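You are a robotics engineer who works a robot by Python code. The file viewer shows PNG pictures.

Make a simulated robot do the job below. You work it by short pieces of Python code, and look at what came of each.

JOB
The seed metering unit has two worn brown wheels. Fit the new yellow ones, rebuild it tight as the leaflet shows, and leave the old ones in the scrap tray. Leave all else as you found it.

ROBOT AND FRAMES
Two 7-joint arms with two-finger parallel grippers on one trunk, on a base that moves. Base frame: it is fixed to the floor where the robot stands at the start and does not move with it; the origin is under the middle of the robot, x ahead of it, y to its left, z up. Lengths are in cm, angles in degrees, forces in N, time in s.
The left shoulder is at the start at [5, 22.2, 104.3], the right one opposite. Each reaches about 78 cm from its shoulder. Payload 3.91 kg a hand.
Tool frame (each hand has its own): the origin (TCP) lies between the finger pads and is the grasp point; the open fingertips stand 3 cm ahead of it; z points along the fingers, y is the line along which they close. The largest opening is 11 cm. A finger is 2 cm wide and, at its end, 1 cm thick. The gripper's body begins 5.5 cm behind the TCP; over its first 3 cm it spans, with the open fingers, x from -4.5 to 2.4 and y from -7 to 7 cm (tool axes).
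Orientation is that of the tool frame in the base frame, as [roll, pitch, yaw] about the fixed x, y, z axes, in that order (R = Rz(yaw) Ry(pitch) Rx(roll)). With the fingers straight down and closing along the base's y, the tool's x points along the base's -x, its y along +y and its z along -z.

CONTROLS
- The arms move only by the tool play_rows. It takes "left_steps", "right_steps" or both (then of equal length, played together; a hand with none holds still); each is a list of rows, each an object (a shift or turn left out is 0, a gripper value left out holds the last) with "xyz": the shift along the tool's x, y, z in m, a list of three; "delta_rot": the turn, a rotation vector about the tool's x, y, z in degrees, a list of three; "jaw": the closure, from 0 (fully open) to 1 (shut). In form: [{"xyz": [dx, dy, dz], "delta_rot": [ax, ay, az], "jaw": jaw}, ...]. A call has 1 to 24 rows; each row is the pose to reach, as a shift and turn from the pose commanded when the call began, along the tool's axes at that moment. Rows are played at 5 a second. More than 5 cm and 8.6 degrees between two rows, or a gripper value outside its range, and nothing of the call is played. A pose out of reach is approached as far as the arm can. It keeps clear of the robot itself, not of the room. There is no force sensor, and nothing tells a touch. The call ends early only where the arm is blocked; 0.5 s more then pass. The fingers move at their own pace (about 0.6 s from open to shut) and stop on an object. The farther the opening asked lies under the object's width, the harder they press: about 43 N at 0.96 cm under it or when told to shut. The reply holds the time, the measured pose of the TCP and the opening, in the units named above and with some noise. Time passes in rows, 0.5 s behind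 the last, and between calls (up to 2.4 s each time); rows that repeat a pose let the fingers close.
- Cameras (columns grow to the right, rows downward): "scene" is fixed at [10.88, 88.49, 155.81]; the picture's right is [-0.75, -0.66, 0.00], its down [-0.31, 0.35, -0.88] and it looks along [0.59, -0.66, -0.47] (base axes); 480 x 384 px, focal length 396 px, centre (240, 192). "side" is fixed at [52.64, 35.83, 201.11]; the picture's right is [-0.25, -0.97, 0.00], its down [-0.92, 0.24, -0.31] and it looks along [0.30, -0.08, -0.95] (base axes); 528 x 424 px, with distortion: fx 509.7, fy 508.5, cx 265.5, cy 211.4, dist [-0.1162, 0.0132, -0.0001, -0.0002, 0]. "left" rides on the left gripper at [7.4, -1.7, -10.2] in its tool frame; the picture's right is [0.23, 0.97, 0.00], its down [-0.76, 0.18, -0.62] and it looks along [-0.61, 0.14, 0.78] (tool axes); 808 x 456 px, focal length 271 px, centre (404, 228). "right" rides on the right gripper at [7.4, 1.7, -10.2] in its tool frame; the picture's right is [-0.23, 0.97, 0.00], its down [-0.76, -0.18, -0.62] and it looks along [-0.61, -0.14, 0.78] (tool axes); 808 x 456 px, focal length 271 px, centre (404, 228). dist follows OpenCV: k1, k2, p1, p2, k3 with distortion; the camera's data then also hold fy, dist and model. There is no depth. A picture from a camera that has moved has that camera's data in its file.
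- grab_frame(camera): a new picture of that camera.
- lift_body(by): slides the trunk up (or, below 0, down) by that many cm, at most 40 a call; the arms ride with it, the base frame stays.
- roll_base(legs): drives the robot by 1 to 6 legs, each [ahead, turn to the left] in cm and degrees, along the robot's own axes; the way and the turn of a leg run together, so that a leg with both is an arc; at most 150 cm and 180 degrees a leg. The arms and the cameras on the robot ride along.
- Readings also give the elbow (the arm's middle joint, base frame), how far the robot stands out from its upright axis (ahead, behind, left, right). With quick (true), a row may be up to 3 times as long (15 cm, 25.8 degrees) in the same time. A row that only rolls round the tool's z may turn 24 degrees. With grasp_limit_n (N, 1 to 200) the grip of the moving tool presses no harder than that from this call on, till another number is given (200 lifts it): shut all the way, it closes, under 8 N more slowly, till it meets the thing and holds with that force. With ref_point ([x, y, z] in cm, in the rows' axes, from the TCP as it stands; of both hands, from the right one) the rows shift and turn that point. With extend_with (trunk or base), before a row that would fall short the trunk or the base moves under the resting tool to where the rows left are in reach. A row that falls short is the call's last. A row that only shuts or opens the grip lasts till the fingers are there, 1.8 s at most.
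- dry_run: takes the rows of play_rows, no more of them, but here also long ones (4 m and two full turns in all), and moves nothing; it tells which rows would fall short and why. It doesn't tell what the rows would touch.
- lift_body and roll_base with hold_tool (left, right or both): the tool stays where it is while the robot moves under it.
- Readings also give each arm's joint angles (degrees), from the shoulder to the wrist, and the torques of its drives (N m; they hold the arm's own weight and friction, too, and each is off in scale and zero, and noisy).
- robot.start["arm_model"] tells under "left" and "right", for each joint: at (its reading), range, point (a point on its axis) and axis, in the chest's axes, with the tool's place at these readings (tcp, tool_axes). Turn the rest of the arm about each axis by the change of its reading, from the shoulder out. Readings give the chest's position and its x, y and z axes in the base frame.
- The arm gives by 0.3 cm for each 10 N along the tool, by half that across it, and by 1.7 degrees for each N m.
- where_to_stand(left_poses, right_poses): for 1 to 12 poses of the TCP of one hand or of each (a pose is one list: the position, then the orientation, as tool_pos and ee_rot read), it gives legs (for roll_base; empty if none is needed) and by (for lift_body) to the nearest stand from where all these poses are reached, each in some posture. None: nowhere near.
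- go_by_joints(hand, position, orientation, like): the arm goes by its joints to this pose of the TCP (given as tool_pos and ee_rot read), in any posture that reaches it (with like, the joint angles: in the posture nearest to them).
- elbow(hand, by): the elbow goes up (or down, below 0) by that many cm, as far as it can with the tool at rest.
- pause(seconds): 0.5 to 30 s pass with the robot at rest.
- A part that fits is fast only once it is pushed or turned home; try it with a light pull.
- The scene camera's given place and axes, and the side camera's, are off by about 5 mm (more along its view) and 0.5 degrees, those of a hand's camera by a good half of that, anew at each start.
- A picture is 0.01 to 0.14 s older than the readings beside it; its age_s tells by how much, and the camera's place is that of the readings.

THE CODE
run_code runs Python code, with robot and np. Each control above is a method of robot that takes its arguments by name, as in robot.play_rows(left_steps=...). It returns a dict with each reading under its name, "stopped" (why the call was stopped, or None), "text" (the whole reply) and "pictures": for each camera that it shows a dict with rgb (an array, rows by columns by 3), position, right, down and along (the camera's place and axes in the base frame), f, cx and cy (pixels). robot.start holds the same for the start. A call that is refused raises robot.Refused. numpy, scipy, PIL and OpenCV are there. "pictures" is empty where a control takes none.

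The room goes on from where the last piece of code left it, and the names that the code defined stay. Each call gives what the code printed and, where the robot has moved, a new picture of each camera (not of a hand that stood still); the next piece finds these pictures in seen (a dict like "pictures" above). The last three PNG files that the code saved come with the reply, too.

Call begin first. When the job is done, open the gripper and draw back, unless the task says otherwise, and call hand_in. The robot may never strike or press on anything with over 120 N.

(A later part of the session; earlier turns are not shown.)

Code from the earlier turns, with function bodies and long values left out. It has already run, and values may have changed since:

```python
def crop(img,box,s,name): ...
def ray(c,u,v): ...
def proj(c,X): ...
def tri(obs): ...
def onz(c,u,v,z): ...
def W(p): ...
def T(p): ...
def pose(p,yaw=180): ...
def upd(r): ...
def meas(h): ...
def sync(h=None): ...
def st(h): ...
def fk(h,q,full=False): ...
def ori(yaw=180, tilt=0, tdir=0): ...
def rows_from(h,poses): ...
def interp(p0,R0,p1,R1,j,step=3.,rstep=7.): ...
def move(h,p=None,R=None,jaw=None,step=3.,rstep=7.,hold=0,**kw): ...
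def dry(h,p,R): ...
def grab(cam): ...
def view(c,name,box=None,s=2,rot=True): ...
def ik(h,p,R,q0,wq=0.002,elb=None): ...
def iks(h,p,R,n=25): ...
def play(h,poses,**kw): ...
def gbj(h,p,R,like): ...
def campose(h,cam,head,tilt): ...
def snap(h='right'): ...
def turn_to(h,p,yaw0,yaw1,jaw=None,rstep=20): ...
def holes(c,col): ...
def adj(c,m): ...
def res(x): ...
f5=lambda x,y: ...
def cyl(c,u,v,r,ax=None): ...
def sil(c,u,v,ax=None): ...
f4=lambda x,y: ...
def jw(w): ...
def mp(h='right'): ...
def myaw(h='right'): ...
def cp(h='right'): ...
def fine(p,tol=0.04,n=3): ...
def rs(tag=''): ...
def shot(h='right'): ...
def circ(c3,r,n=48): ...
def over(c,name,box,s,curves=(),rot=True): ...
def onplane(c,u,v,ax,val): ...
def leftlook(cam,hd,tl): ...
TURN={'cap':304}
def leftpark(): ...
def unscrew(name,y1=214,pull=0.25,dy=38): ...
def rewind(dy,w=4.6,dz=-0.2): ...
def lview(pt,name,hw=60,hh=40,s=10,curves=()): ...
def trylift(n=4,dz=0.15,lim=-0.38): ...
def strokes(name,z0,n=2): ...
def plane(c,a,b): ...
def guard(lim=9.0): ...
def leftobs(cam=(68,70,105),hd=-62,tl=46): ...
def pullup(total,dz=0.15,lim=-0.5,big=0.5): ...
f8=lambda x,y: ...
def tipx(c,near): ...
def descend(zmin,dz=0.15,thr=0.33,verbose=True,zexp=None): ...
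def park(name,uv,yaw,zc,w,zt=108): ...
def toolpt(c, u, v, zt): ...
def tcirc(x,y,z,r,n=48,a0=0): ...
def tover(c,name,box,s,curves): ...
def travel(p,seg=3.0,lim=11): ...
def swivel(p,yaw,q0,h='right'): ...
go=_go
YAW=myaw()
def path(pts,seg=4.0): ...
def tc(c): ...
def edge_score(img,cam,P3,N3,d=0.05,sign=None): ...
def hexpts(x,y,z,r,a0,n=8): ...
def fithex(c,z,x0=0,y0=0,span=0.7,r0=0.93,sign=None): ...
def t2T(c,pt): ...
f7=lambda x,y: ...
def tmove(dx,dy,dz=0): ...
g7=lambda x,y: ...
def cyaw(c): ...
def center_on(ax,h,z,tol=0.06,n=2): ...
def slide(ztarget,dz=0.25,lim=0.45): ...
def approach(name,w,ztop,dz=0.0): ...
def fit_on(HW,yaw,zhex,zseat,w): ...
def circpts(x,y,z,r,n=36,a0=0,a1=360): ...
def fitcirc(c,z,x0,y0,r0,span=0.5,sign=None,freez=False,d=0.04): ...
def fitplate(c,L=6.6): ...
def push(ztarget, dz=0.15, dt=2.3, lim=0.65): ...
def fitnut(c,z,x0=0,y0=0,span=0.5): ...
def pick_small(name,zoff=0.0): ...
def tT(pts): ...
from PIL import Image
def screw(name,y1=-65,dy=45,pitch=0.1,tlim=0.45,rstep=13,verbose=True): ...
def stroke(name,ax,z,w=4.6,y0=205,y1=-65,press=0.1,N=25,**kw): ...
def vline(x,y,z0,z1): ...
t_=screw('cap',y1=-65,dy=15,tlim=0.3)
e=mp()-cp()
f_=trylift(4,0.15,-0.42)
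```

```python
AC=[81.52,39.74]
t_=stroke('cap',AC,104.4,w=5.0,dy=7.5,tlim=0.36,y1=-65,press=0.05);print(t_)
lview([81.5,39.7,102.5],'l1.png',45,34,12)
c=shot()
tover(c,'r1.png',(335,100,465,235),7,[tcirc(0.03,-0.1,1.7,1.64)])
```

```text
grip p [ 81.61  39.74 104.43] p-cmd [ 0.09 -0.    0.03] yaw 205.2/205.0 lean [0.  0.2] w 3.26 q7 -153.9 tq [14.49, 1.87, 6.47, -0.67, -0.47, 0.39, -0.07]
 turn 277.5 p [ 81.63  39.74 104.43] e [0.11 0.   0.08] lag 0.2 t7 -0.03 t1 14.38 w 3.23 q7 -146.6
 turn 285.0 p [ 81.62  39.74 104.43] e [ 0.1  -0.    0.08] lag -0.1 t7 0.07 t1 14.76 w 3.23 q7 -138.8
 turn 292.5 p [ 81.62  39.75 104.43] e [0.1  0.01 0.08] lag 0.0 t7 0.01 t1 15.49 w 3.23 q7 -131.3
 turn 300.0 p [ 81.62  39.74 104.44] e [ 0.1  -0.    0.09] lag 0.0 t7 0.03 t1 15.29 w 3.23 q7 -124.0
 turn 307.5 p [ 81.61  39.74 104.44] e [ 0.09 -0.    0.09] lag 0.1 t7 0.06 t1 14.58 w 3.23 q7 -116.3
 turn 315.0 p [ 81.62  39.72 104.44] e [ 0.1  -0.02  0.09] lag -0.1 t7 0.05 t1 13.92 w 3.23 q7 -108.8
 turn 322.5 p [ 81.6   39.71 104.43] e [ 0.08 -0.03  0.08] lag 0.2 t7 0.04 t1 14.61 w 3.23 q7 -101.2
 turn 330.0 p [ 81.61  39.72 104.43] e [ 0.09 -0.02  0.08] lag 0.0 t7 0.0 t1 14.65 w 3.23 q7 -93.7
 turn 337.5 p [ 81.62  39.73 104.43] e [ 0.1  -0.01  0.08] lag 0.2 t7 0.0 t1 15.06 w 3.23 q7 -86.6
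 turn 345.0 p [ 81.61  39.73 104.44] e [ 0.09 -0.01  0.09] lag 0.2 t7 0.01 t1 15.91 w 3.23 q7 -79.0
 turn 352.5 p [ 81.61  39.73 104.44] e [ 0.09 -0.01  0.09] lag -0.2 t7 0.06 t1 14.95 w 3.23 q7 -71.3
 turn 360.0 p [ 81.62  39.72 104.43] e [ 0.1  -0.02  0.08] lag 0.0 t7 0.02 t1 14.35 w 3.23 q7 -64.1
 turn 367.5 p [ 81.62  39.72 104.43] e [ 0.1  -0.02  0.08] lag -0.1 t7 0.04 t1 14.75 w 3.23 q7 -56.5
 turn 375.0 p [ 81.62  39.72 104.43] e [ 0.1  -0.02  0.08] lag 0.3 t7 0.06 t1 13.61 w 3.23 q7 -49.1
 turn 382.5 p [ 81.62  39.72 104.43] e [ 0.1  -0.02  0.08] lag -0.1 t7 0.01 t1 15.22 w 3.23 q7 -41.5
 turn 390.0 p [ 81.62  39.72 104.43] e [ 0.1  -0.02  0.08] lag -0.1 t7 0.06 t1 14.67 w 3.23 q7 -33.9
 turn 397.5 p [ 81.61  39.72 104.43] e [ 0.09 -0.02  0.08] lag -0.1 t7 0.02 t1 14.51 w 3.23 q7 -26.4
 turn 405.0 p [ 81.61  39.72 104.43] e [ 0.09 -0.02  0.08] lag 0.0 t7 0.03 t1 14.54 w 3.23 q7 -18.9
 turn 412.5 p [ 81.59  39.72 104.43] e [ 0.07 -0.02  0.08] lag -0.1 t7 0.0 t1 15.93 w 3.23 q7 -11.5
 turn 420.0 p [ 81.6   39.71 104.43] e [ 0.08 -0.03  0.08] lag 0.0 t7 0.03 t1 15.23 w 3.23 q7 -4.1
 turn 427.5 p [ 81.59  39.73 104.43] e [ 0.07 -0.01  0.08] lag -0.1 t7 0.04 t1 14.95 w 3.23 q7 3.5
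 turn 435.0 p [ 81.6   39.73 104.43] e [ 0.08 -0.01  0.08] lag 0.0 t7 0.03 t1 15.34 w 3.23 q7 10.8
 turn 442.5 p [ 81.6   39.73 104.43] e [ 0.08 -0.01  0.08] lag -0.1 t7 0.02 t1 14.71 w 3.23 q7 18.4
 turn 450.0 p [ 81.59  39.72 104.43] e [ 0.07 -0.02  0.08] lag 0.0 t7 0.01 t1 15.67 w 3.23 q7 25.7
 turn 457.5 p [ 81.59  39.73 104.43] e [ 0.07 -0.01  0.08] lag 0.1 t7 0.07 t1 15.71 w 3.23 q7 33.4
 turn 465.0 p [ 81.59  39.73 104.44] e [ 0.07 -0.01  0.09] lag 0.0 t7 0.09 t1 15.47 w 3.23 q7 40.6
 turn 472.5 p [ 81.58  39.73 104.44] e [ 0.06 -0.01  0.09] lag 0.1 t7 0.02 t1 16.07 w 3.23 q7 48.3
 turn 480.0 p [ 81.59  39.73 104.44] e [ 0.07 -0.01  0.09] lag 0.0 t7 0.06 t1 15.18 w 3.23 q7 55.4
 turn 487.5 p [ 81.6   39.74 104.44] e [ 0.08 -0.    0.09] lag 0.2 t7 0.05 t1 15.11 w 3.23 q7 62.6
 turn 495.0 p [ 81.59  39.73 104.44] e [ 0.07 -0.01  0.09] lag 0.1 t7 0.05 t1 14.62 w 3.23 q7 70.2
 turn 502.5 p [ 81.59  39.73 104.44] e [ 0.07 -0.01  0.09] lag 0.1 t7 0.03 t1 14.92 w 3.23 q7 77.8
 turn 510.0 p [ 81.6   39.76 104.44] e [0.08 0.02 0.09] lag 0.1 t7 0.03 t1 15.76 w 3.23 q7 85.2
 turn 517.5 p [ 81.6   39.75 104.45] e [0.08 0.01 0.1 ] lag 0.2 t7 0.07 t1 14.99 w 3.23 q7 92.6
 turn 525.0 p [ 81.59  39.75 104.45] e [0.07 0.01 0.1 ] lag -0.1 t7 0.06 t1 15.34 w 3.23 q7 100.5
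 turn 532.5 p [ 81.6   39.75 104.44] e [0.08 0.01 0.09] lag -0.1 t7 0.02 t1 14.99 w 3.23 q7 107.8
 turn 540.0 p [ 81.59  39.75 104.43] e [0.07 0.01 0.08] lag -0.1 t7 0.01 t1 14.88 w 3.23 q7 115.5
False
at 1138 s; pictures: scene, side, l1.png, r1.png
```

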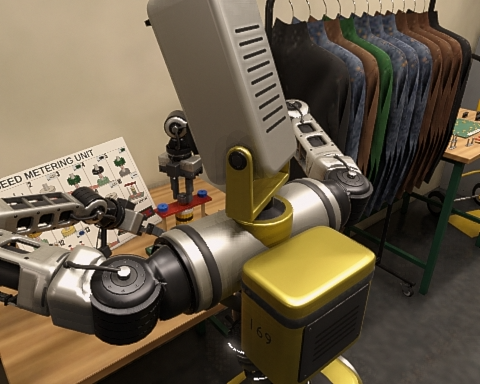

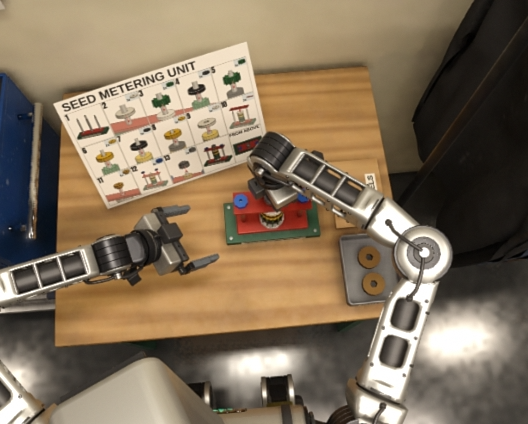

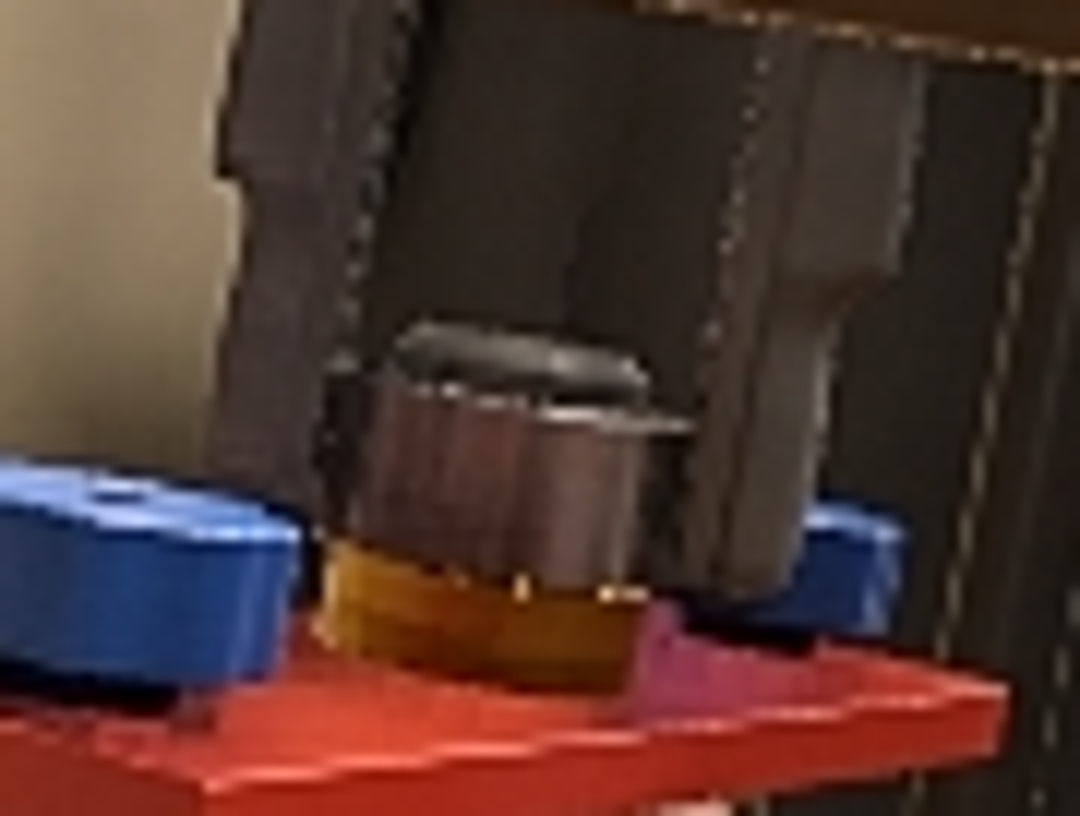

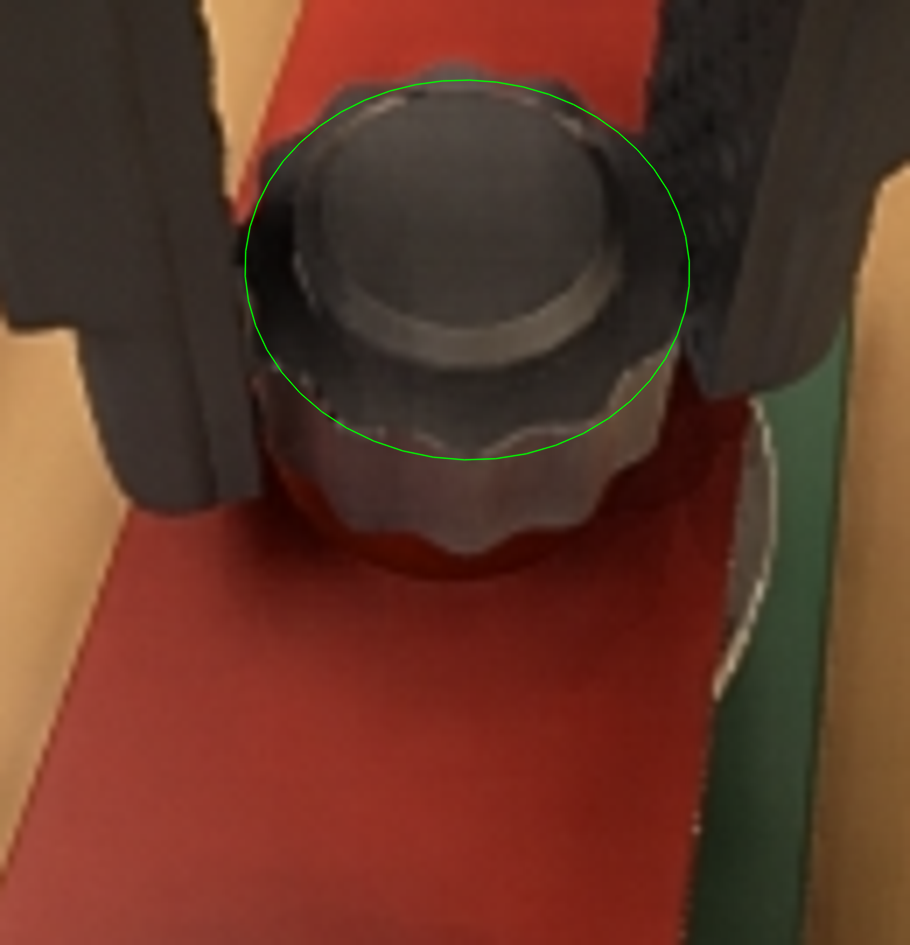

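```python
l0=shot('left')
go(yaw=YAW-11,rstep=11,hold=1);rs()
l1=shot('left')
box=(335,85,425,255)
a=over(l0,None,box,5);b=over(l1,None,box,5)
d=np.clip(np.abs(a.astype(int)-b.astype(int))*3,0,255).astype(np.uint8)
Image.fromarray(np.hstack([a,b,d])).save('cmp.png')
over(l1,'leaf.png',(490,30,808,200),4)
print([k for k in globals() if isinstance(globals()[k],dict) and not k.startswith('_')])
print(TURN)
import os;print(sorted(os.listdir('.')))
```

```text
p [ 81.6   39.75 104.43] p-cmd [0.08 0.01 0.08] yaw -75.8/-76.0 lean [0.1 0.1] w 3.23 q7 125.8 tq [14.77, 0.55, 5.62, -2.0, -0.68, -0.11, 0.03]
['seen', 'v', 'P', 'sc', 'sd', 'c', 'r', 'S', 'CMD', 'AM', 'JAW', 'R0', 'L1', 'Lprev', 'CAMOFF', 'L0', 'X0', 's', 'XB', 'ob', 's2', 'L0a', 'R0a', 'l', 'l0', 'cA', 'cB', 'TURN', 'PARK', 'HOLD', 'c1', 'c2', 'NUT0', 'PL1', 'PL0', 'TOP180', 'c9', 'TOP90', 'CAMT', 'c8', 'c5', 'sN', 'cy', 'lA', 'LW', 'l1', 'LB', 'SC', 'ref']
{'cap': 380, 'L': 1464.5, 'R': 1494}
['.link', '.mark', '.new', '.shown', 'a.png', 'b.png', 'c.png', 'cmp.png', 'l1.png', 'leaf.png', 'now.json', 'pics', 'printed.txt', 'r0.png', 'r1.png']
at 1139 s; pictures: scene, right, side, cmp.png, leaf.png
```

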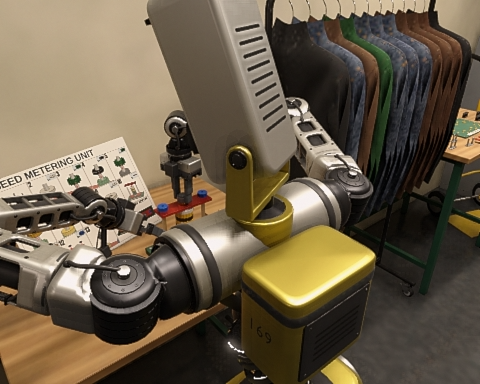

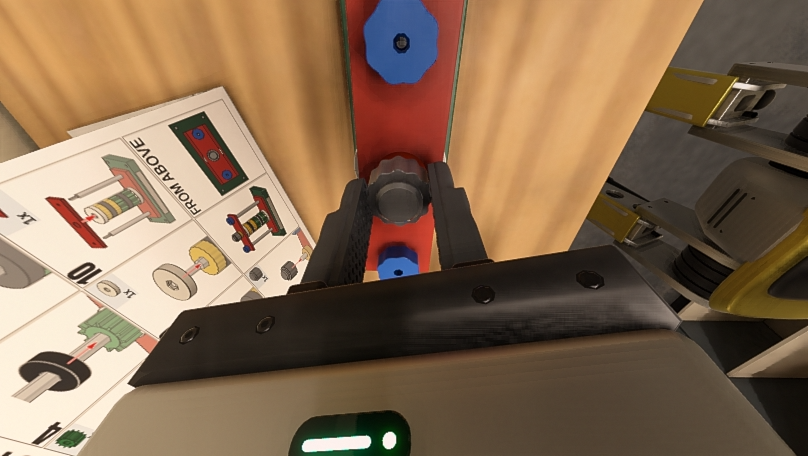

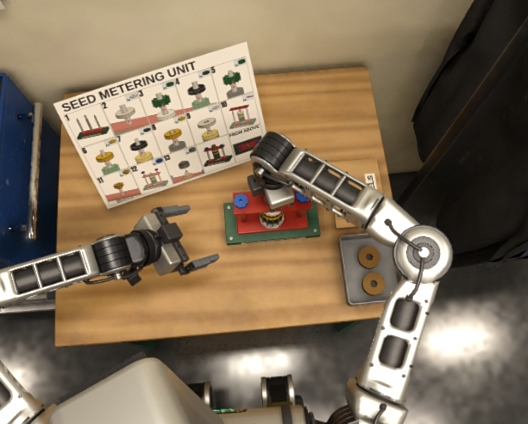

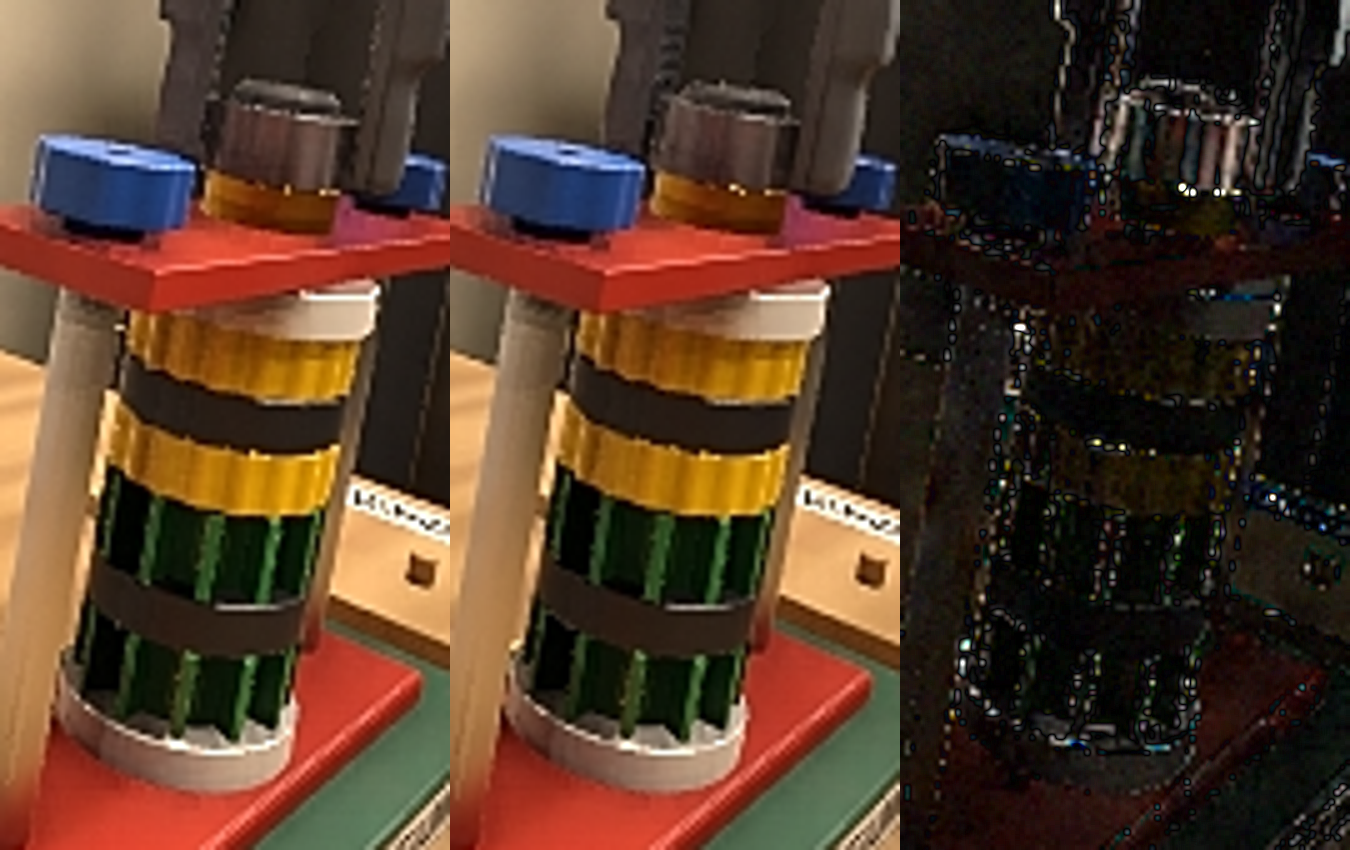

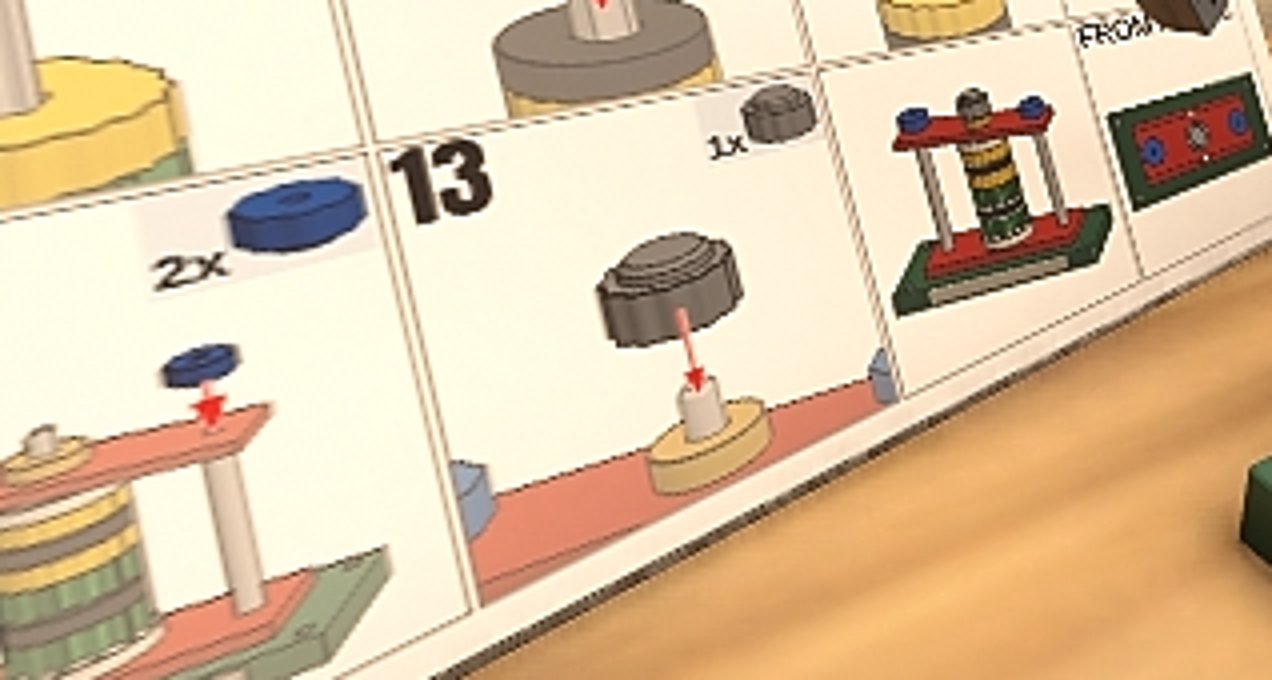

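```python
go(w=5.0,hold=2);go([AC[0],AC[1],104.35]);go(yaw=194,rstep=22);go(w=0,grasp_limit_n=40);rs('grip')
la=lview([81.5,39.7,101.8],None,30,22,12)
for k in range(6):
    go(dp=[0,0,-0.15],hold=1);rs('press')
lb=lview([81.5,39.7,101.8],None,30,22,12)
t_=screw('cap',y1=74,dy=15,tlim=0.45);print(t_)
lc=shot('left')
uv=proj(la,W([81.5,39.7,101.8]))[0].astype(int);bx=(uv[0]-22,uv[1]-22,uv[0]+22,uv[1]+18)
Image.fromarray(np.hstack([over(x,None,bx,11) for x in (la,lb,lc)])).save('cmp.png')
```

```text
grip p [ 81.57  39.76 104.22] p-cmd [ 0.05  0.02 -0.13] yaw 194.2/194.0 lean [-0.   0.1] w 3.18 q7 -142.9 tq [14.71, 0.16, 6.49, -0.52, -0.21, 0.12, -0.03]
press p [ 81.57  39.76 104.22] p-cmd [0.05 0.02 0.02] yaw 194.2/194.0 lean [0.1 0.1] w 3.18 q7 -142.9 tq [13.58, -0.44, 6.13, -0.38, -0.19, 0.09, -0.03]
press p [ 81.57  39.76 104.22] p-cmd [0.05 0.02 0.17] yaw 194.2/194.0 lean [0.1 0.1] w 3.18 q7 -142.9 tq [12.83, 0.02, 5.41, -0.65, -0.06, 0.0, -0.01]
press p [ 81.56  39.76 104.22] p-cmd [0.04 0.02 0.32] yaw 194.2/194.0 lean [0.2 0.1] w 3.18 q7 -142.8 tq [11.13, -0.17, 4.49, 0.04, -0.01, -0.12, -0.06]
press p [ 81.56  39.76 104.22] p-cmd [0.04 0.02 0.47] yaw 194.2/194.0 lean [0.2 0.1] w 3.18 q7 -143.0 tq [9.62, -0.28, 3.16, -0.71, -0.38, -0.2, -0.02]
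press p [ 81.56  39.76 104.22] p-cmd [0.04 0.02 0.62] yaw 194.2/194.0 lean [0.2 0.1] w 3.18 q7 -143.0 tq [9.04, -0.3, 2.77, -0.61, -0.4, -0.28, -0.06]
press p [ 81.56  39.76 104.21] p-cmd [0.04 0.02 0.76] yaw 194.2/194.0 lean [0.2 0.1] w 3.18 q7 -143.0 tq [7.87, -0.36, 2.52, -0.22, -0.44, -0.38, -0.07]
 turn 555.0 p [ 81.56  39.76 104.21] e [0.04 0.02 0.76] lag 0.4 t7 0.13 t1 7.98 w 3.18 q7 -128.1
 turn 570.0 p [ 81.56  39.75 104.21] e [0.04 0.01 0.76] lag 0.2 t7 0.04 t1 8.26 w 3.18 q7 -112.9
 turn 585.0 p [ 81.56  39.75 104.21] e [0.04 0.01 0.76] lag 0.4 t7 0.1 t1 7.24 w 3.18 q7 -98.2
 turn 600.0 p [ 81.55  39.74 104.21] e [ 0.03 -0.    0.76] lag 0.3 t7 0.09 t1 7.2 w 3.18 q7 -83.1
 turn 615.0 p [ 81.54  39.74 104.21] e [ 0.02 -0.    0.76] lag 0.4 t7 0.06 t1 8.3 w 3.18 q7 -68.2
 turn 630.0 p [ 81.53  39.73 104.21] e [ 0.01 -0.01  0.76] lag 0.2 t7 0.13 t1 7.77 w 3.18 q7 -53.0
 turn 645.0 p [ 81.53  39.73 104.21] e [ 0.01 -0.01  0.76] lag 0.4 t7 0.12 t1 8.22 w 3.18 q7 -38.4
 turn 660.0 p [ 81.49  39.93 104.31] e [-0.03  0.19  0.86] lag 0.3 t7 0.14 t1 8.05 w 3.18 q7 -23.1
False
at 1152 s; pictures: scene, right, side, cmp.png
```

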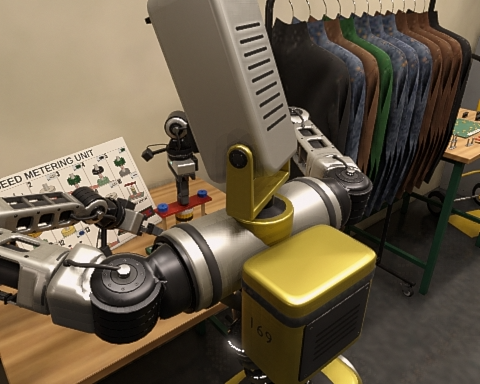

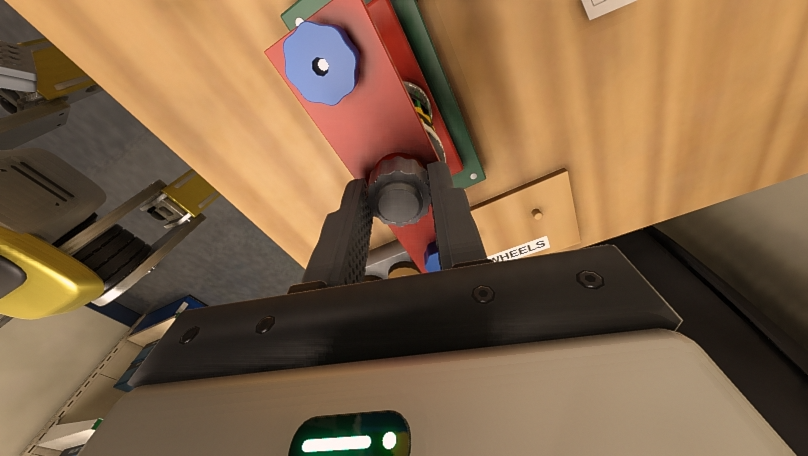

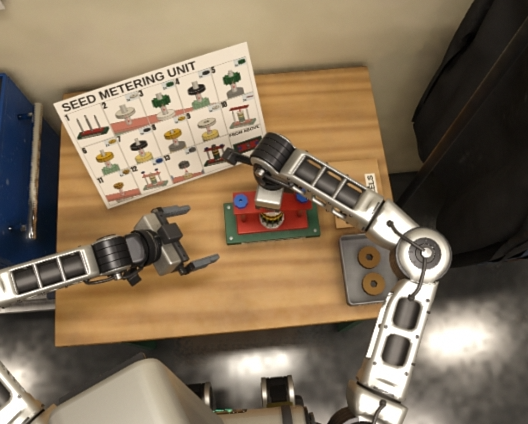

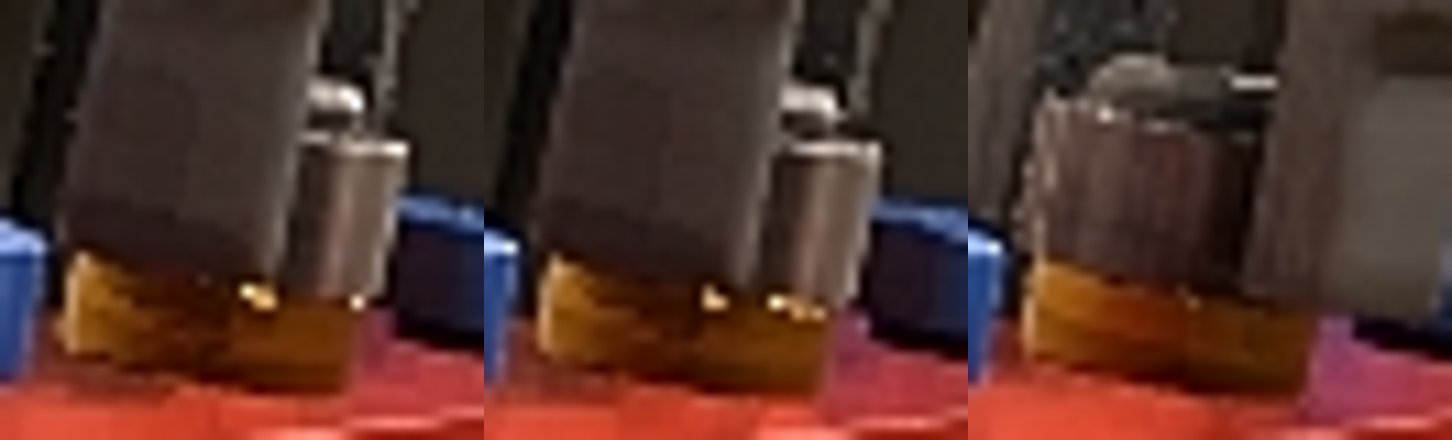

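```python
t_=screw('cap',y1=-76,dy=15,tlim=0.35);print(t_)
if not t_:
    go(dp=[0,0,0.8],hold=1);rs()
    t_=stroke('cap',AC,104.35,w=5.0,y0=194,y1=44,dy=15,tlim=0.35,press=0.8,N=40);print(t_)
    go(dp=[0,0,0.7],hold=1);rs()
    t_=screw('cap',y1=14,dy=10,tlim=0.35);print(t_)
lview([81.5,39.7,101.8],'l1.png',30,22,16)
```

```text
turn 675.0 p [ 81.49  39.93 104.31] e [-0.03  0.19  0.86] lag 0.2 t7 0.13 t1 8.68 w 3.18 q7 -8.1
 turn 690.0 p [ 81.48  39.94 104.31] e [-0.04  0.2   0.86] lag 0.3 t7 0.17 t1 8.56 w 3.18 q7 6.7
 turn 705.0 p [ 81.48  39.94 104.31] e [-0.04  0.2   0.86] lag 0.5 t7 0.17 t1 8.5 w 3.18 q7 21.7
 turn 720.0 p [ 81.47  39.95 104.3 ] e [-0.05  0.21  0.85] lag 0.3 t7 0.09 t1 8.52 w 3.18 q7 36.4
 turn 735.0 p [ 81.48  39.96 104.3 ] e [-0.04  0.22  0.85] lag 0.5 t7 0.16 t1 8.29 w 3.18 q7 51.2
 turn 750.0 p [ 81.47  39.96 104.3 ] e [-0.05  0.22  0.85] lag 0.4 t7 0.16 t1 7.24 w 3.18 q7 66.3
 turn 765.0 p [ 81.47  39.97 104.3 ] e [-0.05  0.23  0.85] lag 0.7 t7 0.13 t1 6.87 w 3.18 q7 80.9
 turn 780.0 p [ 81.53  39.81 104.24] e [0.01 0.07 0.79] lag 0.2 t7 0.12 t1 6.97 w 3.18 q7 96.3
 turn 795.0 p [ 81.55  39.81 104.24] e [0.03 0.07 0.79] lag 0.6 t7 0.14 t1 6.98 w 3.18 q7 110.6
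 turn 810.0 p [ 81.55  39.79 104.24] e [0.03 0.05 0.79] lag 0.5 t7 0.11 t1 8.0 w 3.18 q7 125.4
False
 p [ 81.56  39.79 104.25] p-cmd [0.04 0.05 0.  ] yaw -75.6/-76.0 lean [-0.   0.2] w 3.18 q7 125.6 tq [14.39, 2.15, 5.66, -1.87, -0.73, 0.4, 0.04]
grip p [ 81.57  39.82 104.36] p-cmd [0.05 0.08 0.01] yaw 194.2/194.0 lean [-0.2 -0. ] w 3.21 q7 -143.2 tq [14.58, 0.5, 6.5, -1.27, -0.63, 0.14, -0.09]
 turn 825.0 p [ 81.55  39.8  104.35] e [0.03 0.06 0.8 ] lag 0.4 t7 0.14 t1 8.49 w 3.21 q7 -128.2
 turn 840.0 p [ 81.55  39.77 104.35] e [0.03 0.03 0.8 ] lag 0.2 t7 0.14 t1 8.43 w 3.21 q7 -113.0
 turn 855.0 p [ 81.65  39.8  104.34] e [0.13 0.06 0.79] lag 0.4 t7 0.17 t1 8.33 w 3.21 q7 -98.4
 turn 870.0 p [ 81.64  39.78 104.34] e [0.12 0.04 0.79] lag 0.5 t7 0.12 t1 9.42 w 3.21 q7 -83.3
 turn 885.0 p [ 81.61  39.76 104.34] e [0.09 0.02 0.79] lag 0.5 t7 0.14 t1 8.94 w 3.21 q7 -68.3
 turn 900.0 p [ 81.54  39.76 104.31] e [0.02 0.02 0.76] lag 0.3 t7 0.14 t1 7.88 w 3.21 q7 -53.0
 turn 915.0 p [ 81.52  39.76 104.31] e [-0.    0.02  0.76] lag 0.2 t7 0.09 t1 9.53 w 3.21 q7 -38.1
 turn 930.0 p [ 81.49  39.76 104.31] e [-0.03  0.02  0.76] lag 0.1 t7 0.12 t1 8.85 w 3.21 q7 -22.9
 turn 945.0 p [ 81.4   39.68 104.35] e [-0.12 -0.06  0.8 ] lag 0.3 t7 0.15 t1 8.69 w 3.21 q7 -8.3
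 turn 960.0 p [ 81.39  39.69 104.34] e [-0.13 -0.05  0.79] lag 0.2 t7 0.08 t1 9.37 w 3.21 q7 6.8
False
 p [ 81.39  39.69 104.34] p-cmd [-0.13 -0.05  0.09] yaw 44.1/44.0 lean [-0.1  0. ] w 3.21 q7 7.1 tq [15.75, 0.53, 6.9, -1.36, -0.75, -0.48, 0.07]
 turn 970.0 p [ 81.4   39.7  104.35] e [-0.12 -0.04  0.1 ] lag 0.5 t7 0.03 t1 15.43 w 3.21 q7 16.5
 turn 980.0 p [ 81.38  39.72 104.35] e [-0.14 -0.02  0.1 ] lag 0.2 t7 0.1 t1 14.33 w 3.21 q7 26.7
 turn 990.0 p [ 81.52  39.77 104.28] e [-0.    0.03  0.03] lag 0.2 t7 0.01 t1 14.59 w 3.21 q7 36.8
False
at 1176 s; pictures: scene, right, side, l1.png
```

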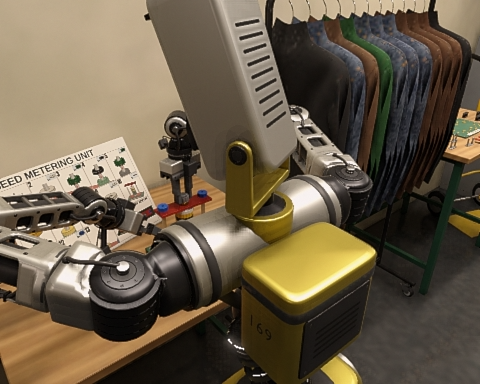

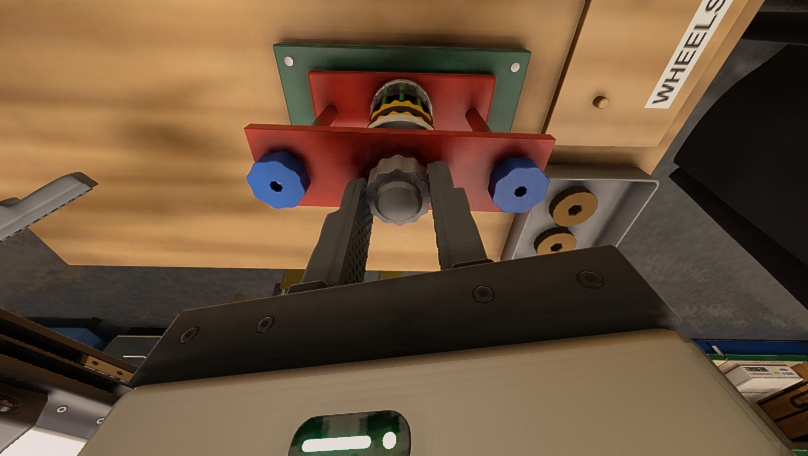

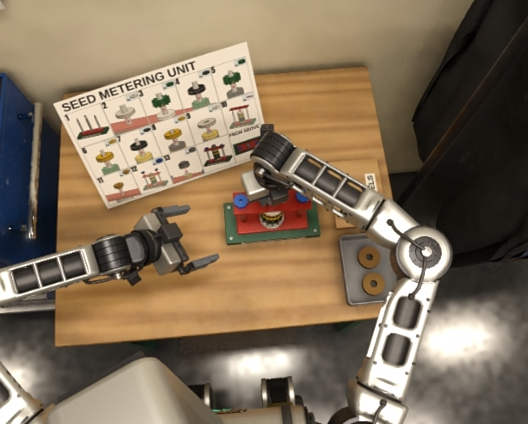

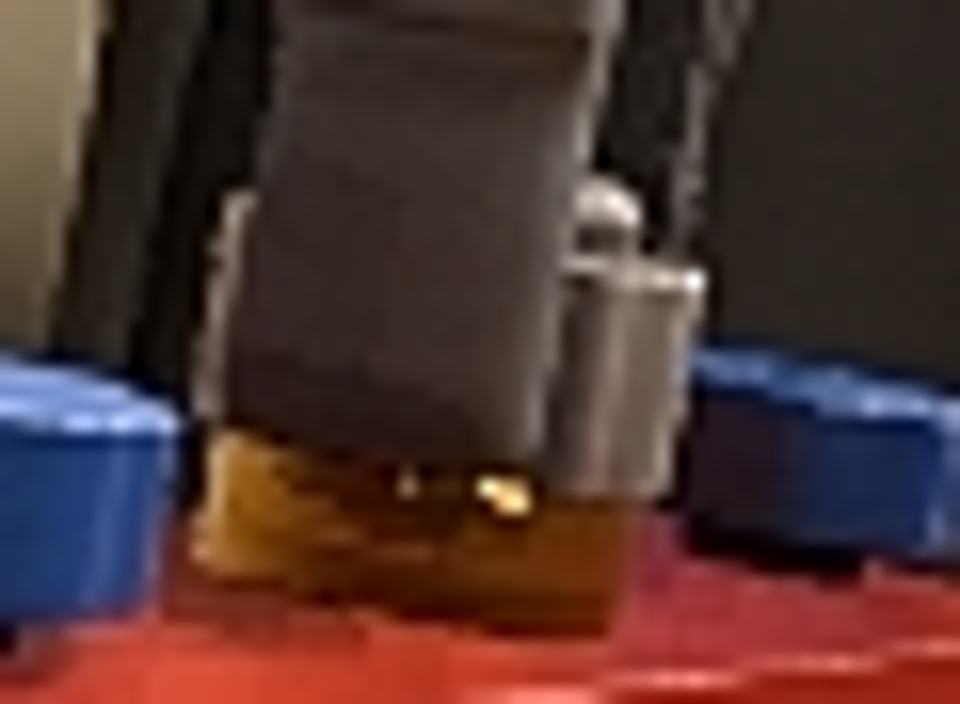

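```python
e=mp()-cp();go(dp=e,hold=1);rs()
f_=trylift(4,0.14,-0.4);print('free' if f_ else 'held');rs()
z_before=mp()[2]
for k in range(4):
    go(dp=[0,0,-0.3],hold=1);rs('press')
go(dp=[0,0,1.05],hold=1);rs()
go(w=5.2,hold=2);go(dp=[0,0,6],step=1.5);rs()
lview([81.5,39.7,101.8],'l1.png',60,34,9)
```

```text
p [ 81.52  39.77 104.28] p-cmd [0. 0. 0.] yaw 14.1/14.0 lean [-0.4 -0.1] w 3.21 q7 37.0 tq [15.3, 0.17, 6.41, -1.82, -0.83, -0.22, 0.02]
  lift [ 81.51  39.78 104.28] -0.14 15.0
  lift [ 81.52  39.78 104.28] -0.28 17.01
  lift [ 81.54  39.78 104.29] -0.41 18.91
held
 p [ 81.53  39.77 104.29] p-cmd [0.01 0.   0.01] yaw 14.0/14.0 lean [-0.7 -0.3] w 3.21 q7 36.8 tq [14.73, 0.58, 6.71, -2.19, -1.23, -0.47, -0.05]
press p [ 81.53  39.77 104.29] p-cmd [0.01 0.   0.31] yaw 14.0/14.0 lean [-0.3 -0.1] w 3.21 q7 36.8 tq [12.01, 0.69, 4.29, -1.41, -1.1, -0.62, 0.04]
press p [ 81.52  39.77 104.28] p-cmd [0.  0.  0.6] yaw 14.0/14.0 lean [-0.3 -0.1] w 3.21 q7 36.7 tq [9.82, 1.21, 3.34, -1.45, -1.42, -0.87, 0.0]
press p [ 81.51  39.77 104.27] p-cmd [-0.01 -0.    0.89] yaw 14.0/14.0 lean [ 0. -0.] w 3.21 q7 36.9 tq [6.93, 0.31, 1.77, -0.6, -1.14, -1.09, 0.0]
press p [ 81.51  39.77 104.27] p-cmd [-0.01 -0.    1.19] yaw 14.0/14.0 lean [0.1 0. ] w 3.21 q7 37.0 tq [5.71, -0.96, 0.89, -0.54, -0.83, -1.07, 0.07]
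 p [ 81.51  39.77 104.27] p-cmd [-0.01 -0.    0.14] yaw 14.0/14.0 lean [-0.1 -0. ] w 3.21 q7 37.2 tq [13.42, 0.2, 6.0, -1.35, -0.71, -0.47, -0.06]
 p [ 81.54  39.87 110.13] p-cmd [ 0.03  0.1  -0.  ] yaw 14.0/14.0 lean [-0.1  0.1] w 5.2 q7 36.1 tq [14.91, -0.53, 6.53, -0.98, -0.17, 0.05, -0.07]
at 1183 s; pictures: scene, right, side, l1.png
```

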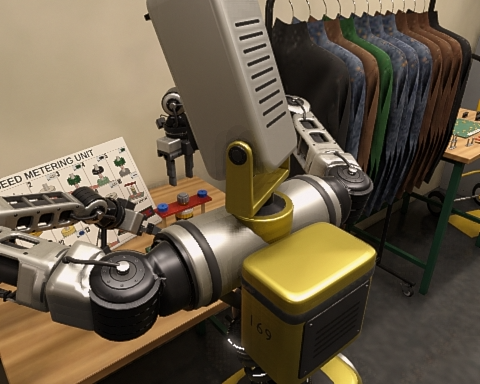

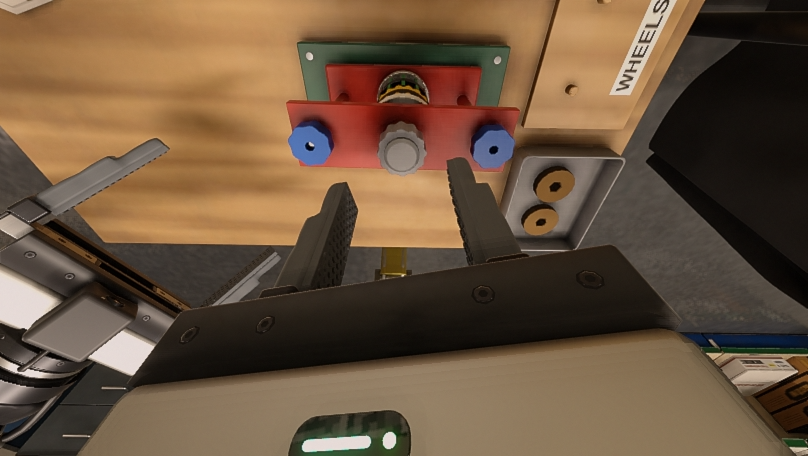

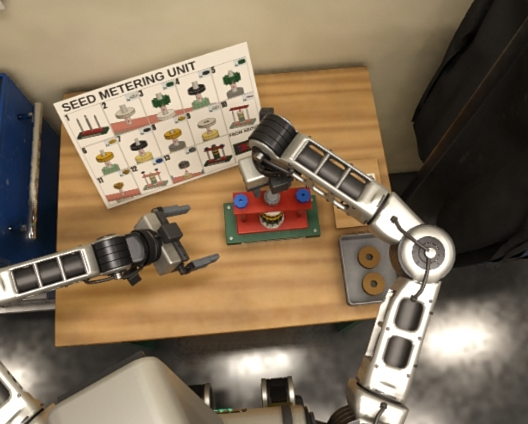

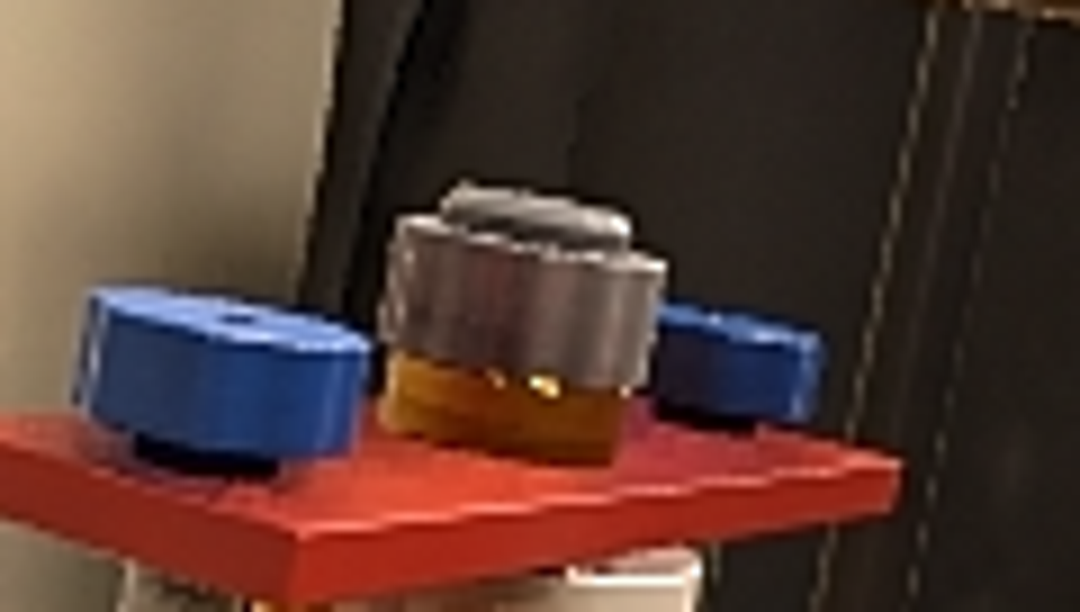

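```python
go(dp=[0,0,3]);go(yaw=180,rstep=22)
path([[72,38,113],[62,34,113]])
go(w=9,grasp_limit_n=200);rs()
leftlook([68,62,103.5],-59,46)
l=shot('left')
uv=proj(l,W([81.5,39.7,95]))[0].astype(int)
over(l,'l1.png',(uv[0]-110,max(uv[1]-150,0),uv[0]+110,uv[1]+95),5)
ims=[]
for k in ['L0','L1','L0a','R0a','R0','cA']:
    d=globals()[k]
    if 'rgb' in d:
        im=Image.fromarray(d['rgb']).resize((606,342));ims.append(np.array(im)[::-1,::-1]);print(k)
while len(ims)%2: ims.append(np.zeros_like(ims[0]))
Image.fromarray(np.vstack([np.hstack(ims[i:i+2]) for i in range(0,len(ims),2)])).save('cmp.png')
```

```text
min rack gap 13.7 elbow [ 52.65   7.57 124.52]
 p [ 62.23  33.89 113.03] p-cmd [ 0.23 -0.11  0.03] yaw 180.0/180.0 lean [-0.3 -0.2] w 9.02 q7 -106.3 tq [8.99, -1.32, 5.56, -1.81, -0.09, 0.04, -0.03]
L0
L1
L0a
R0a
R0
cA
at 1192 s; pictures: scene, right, left, side, l1.png, cmp.png
```

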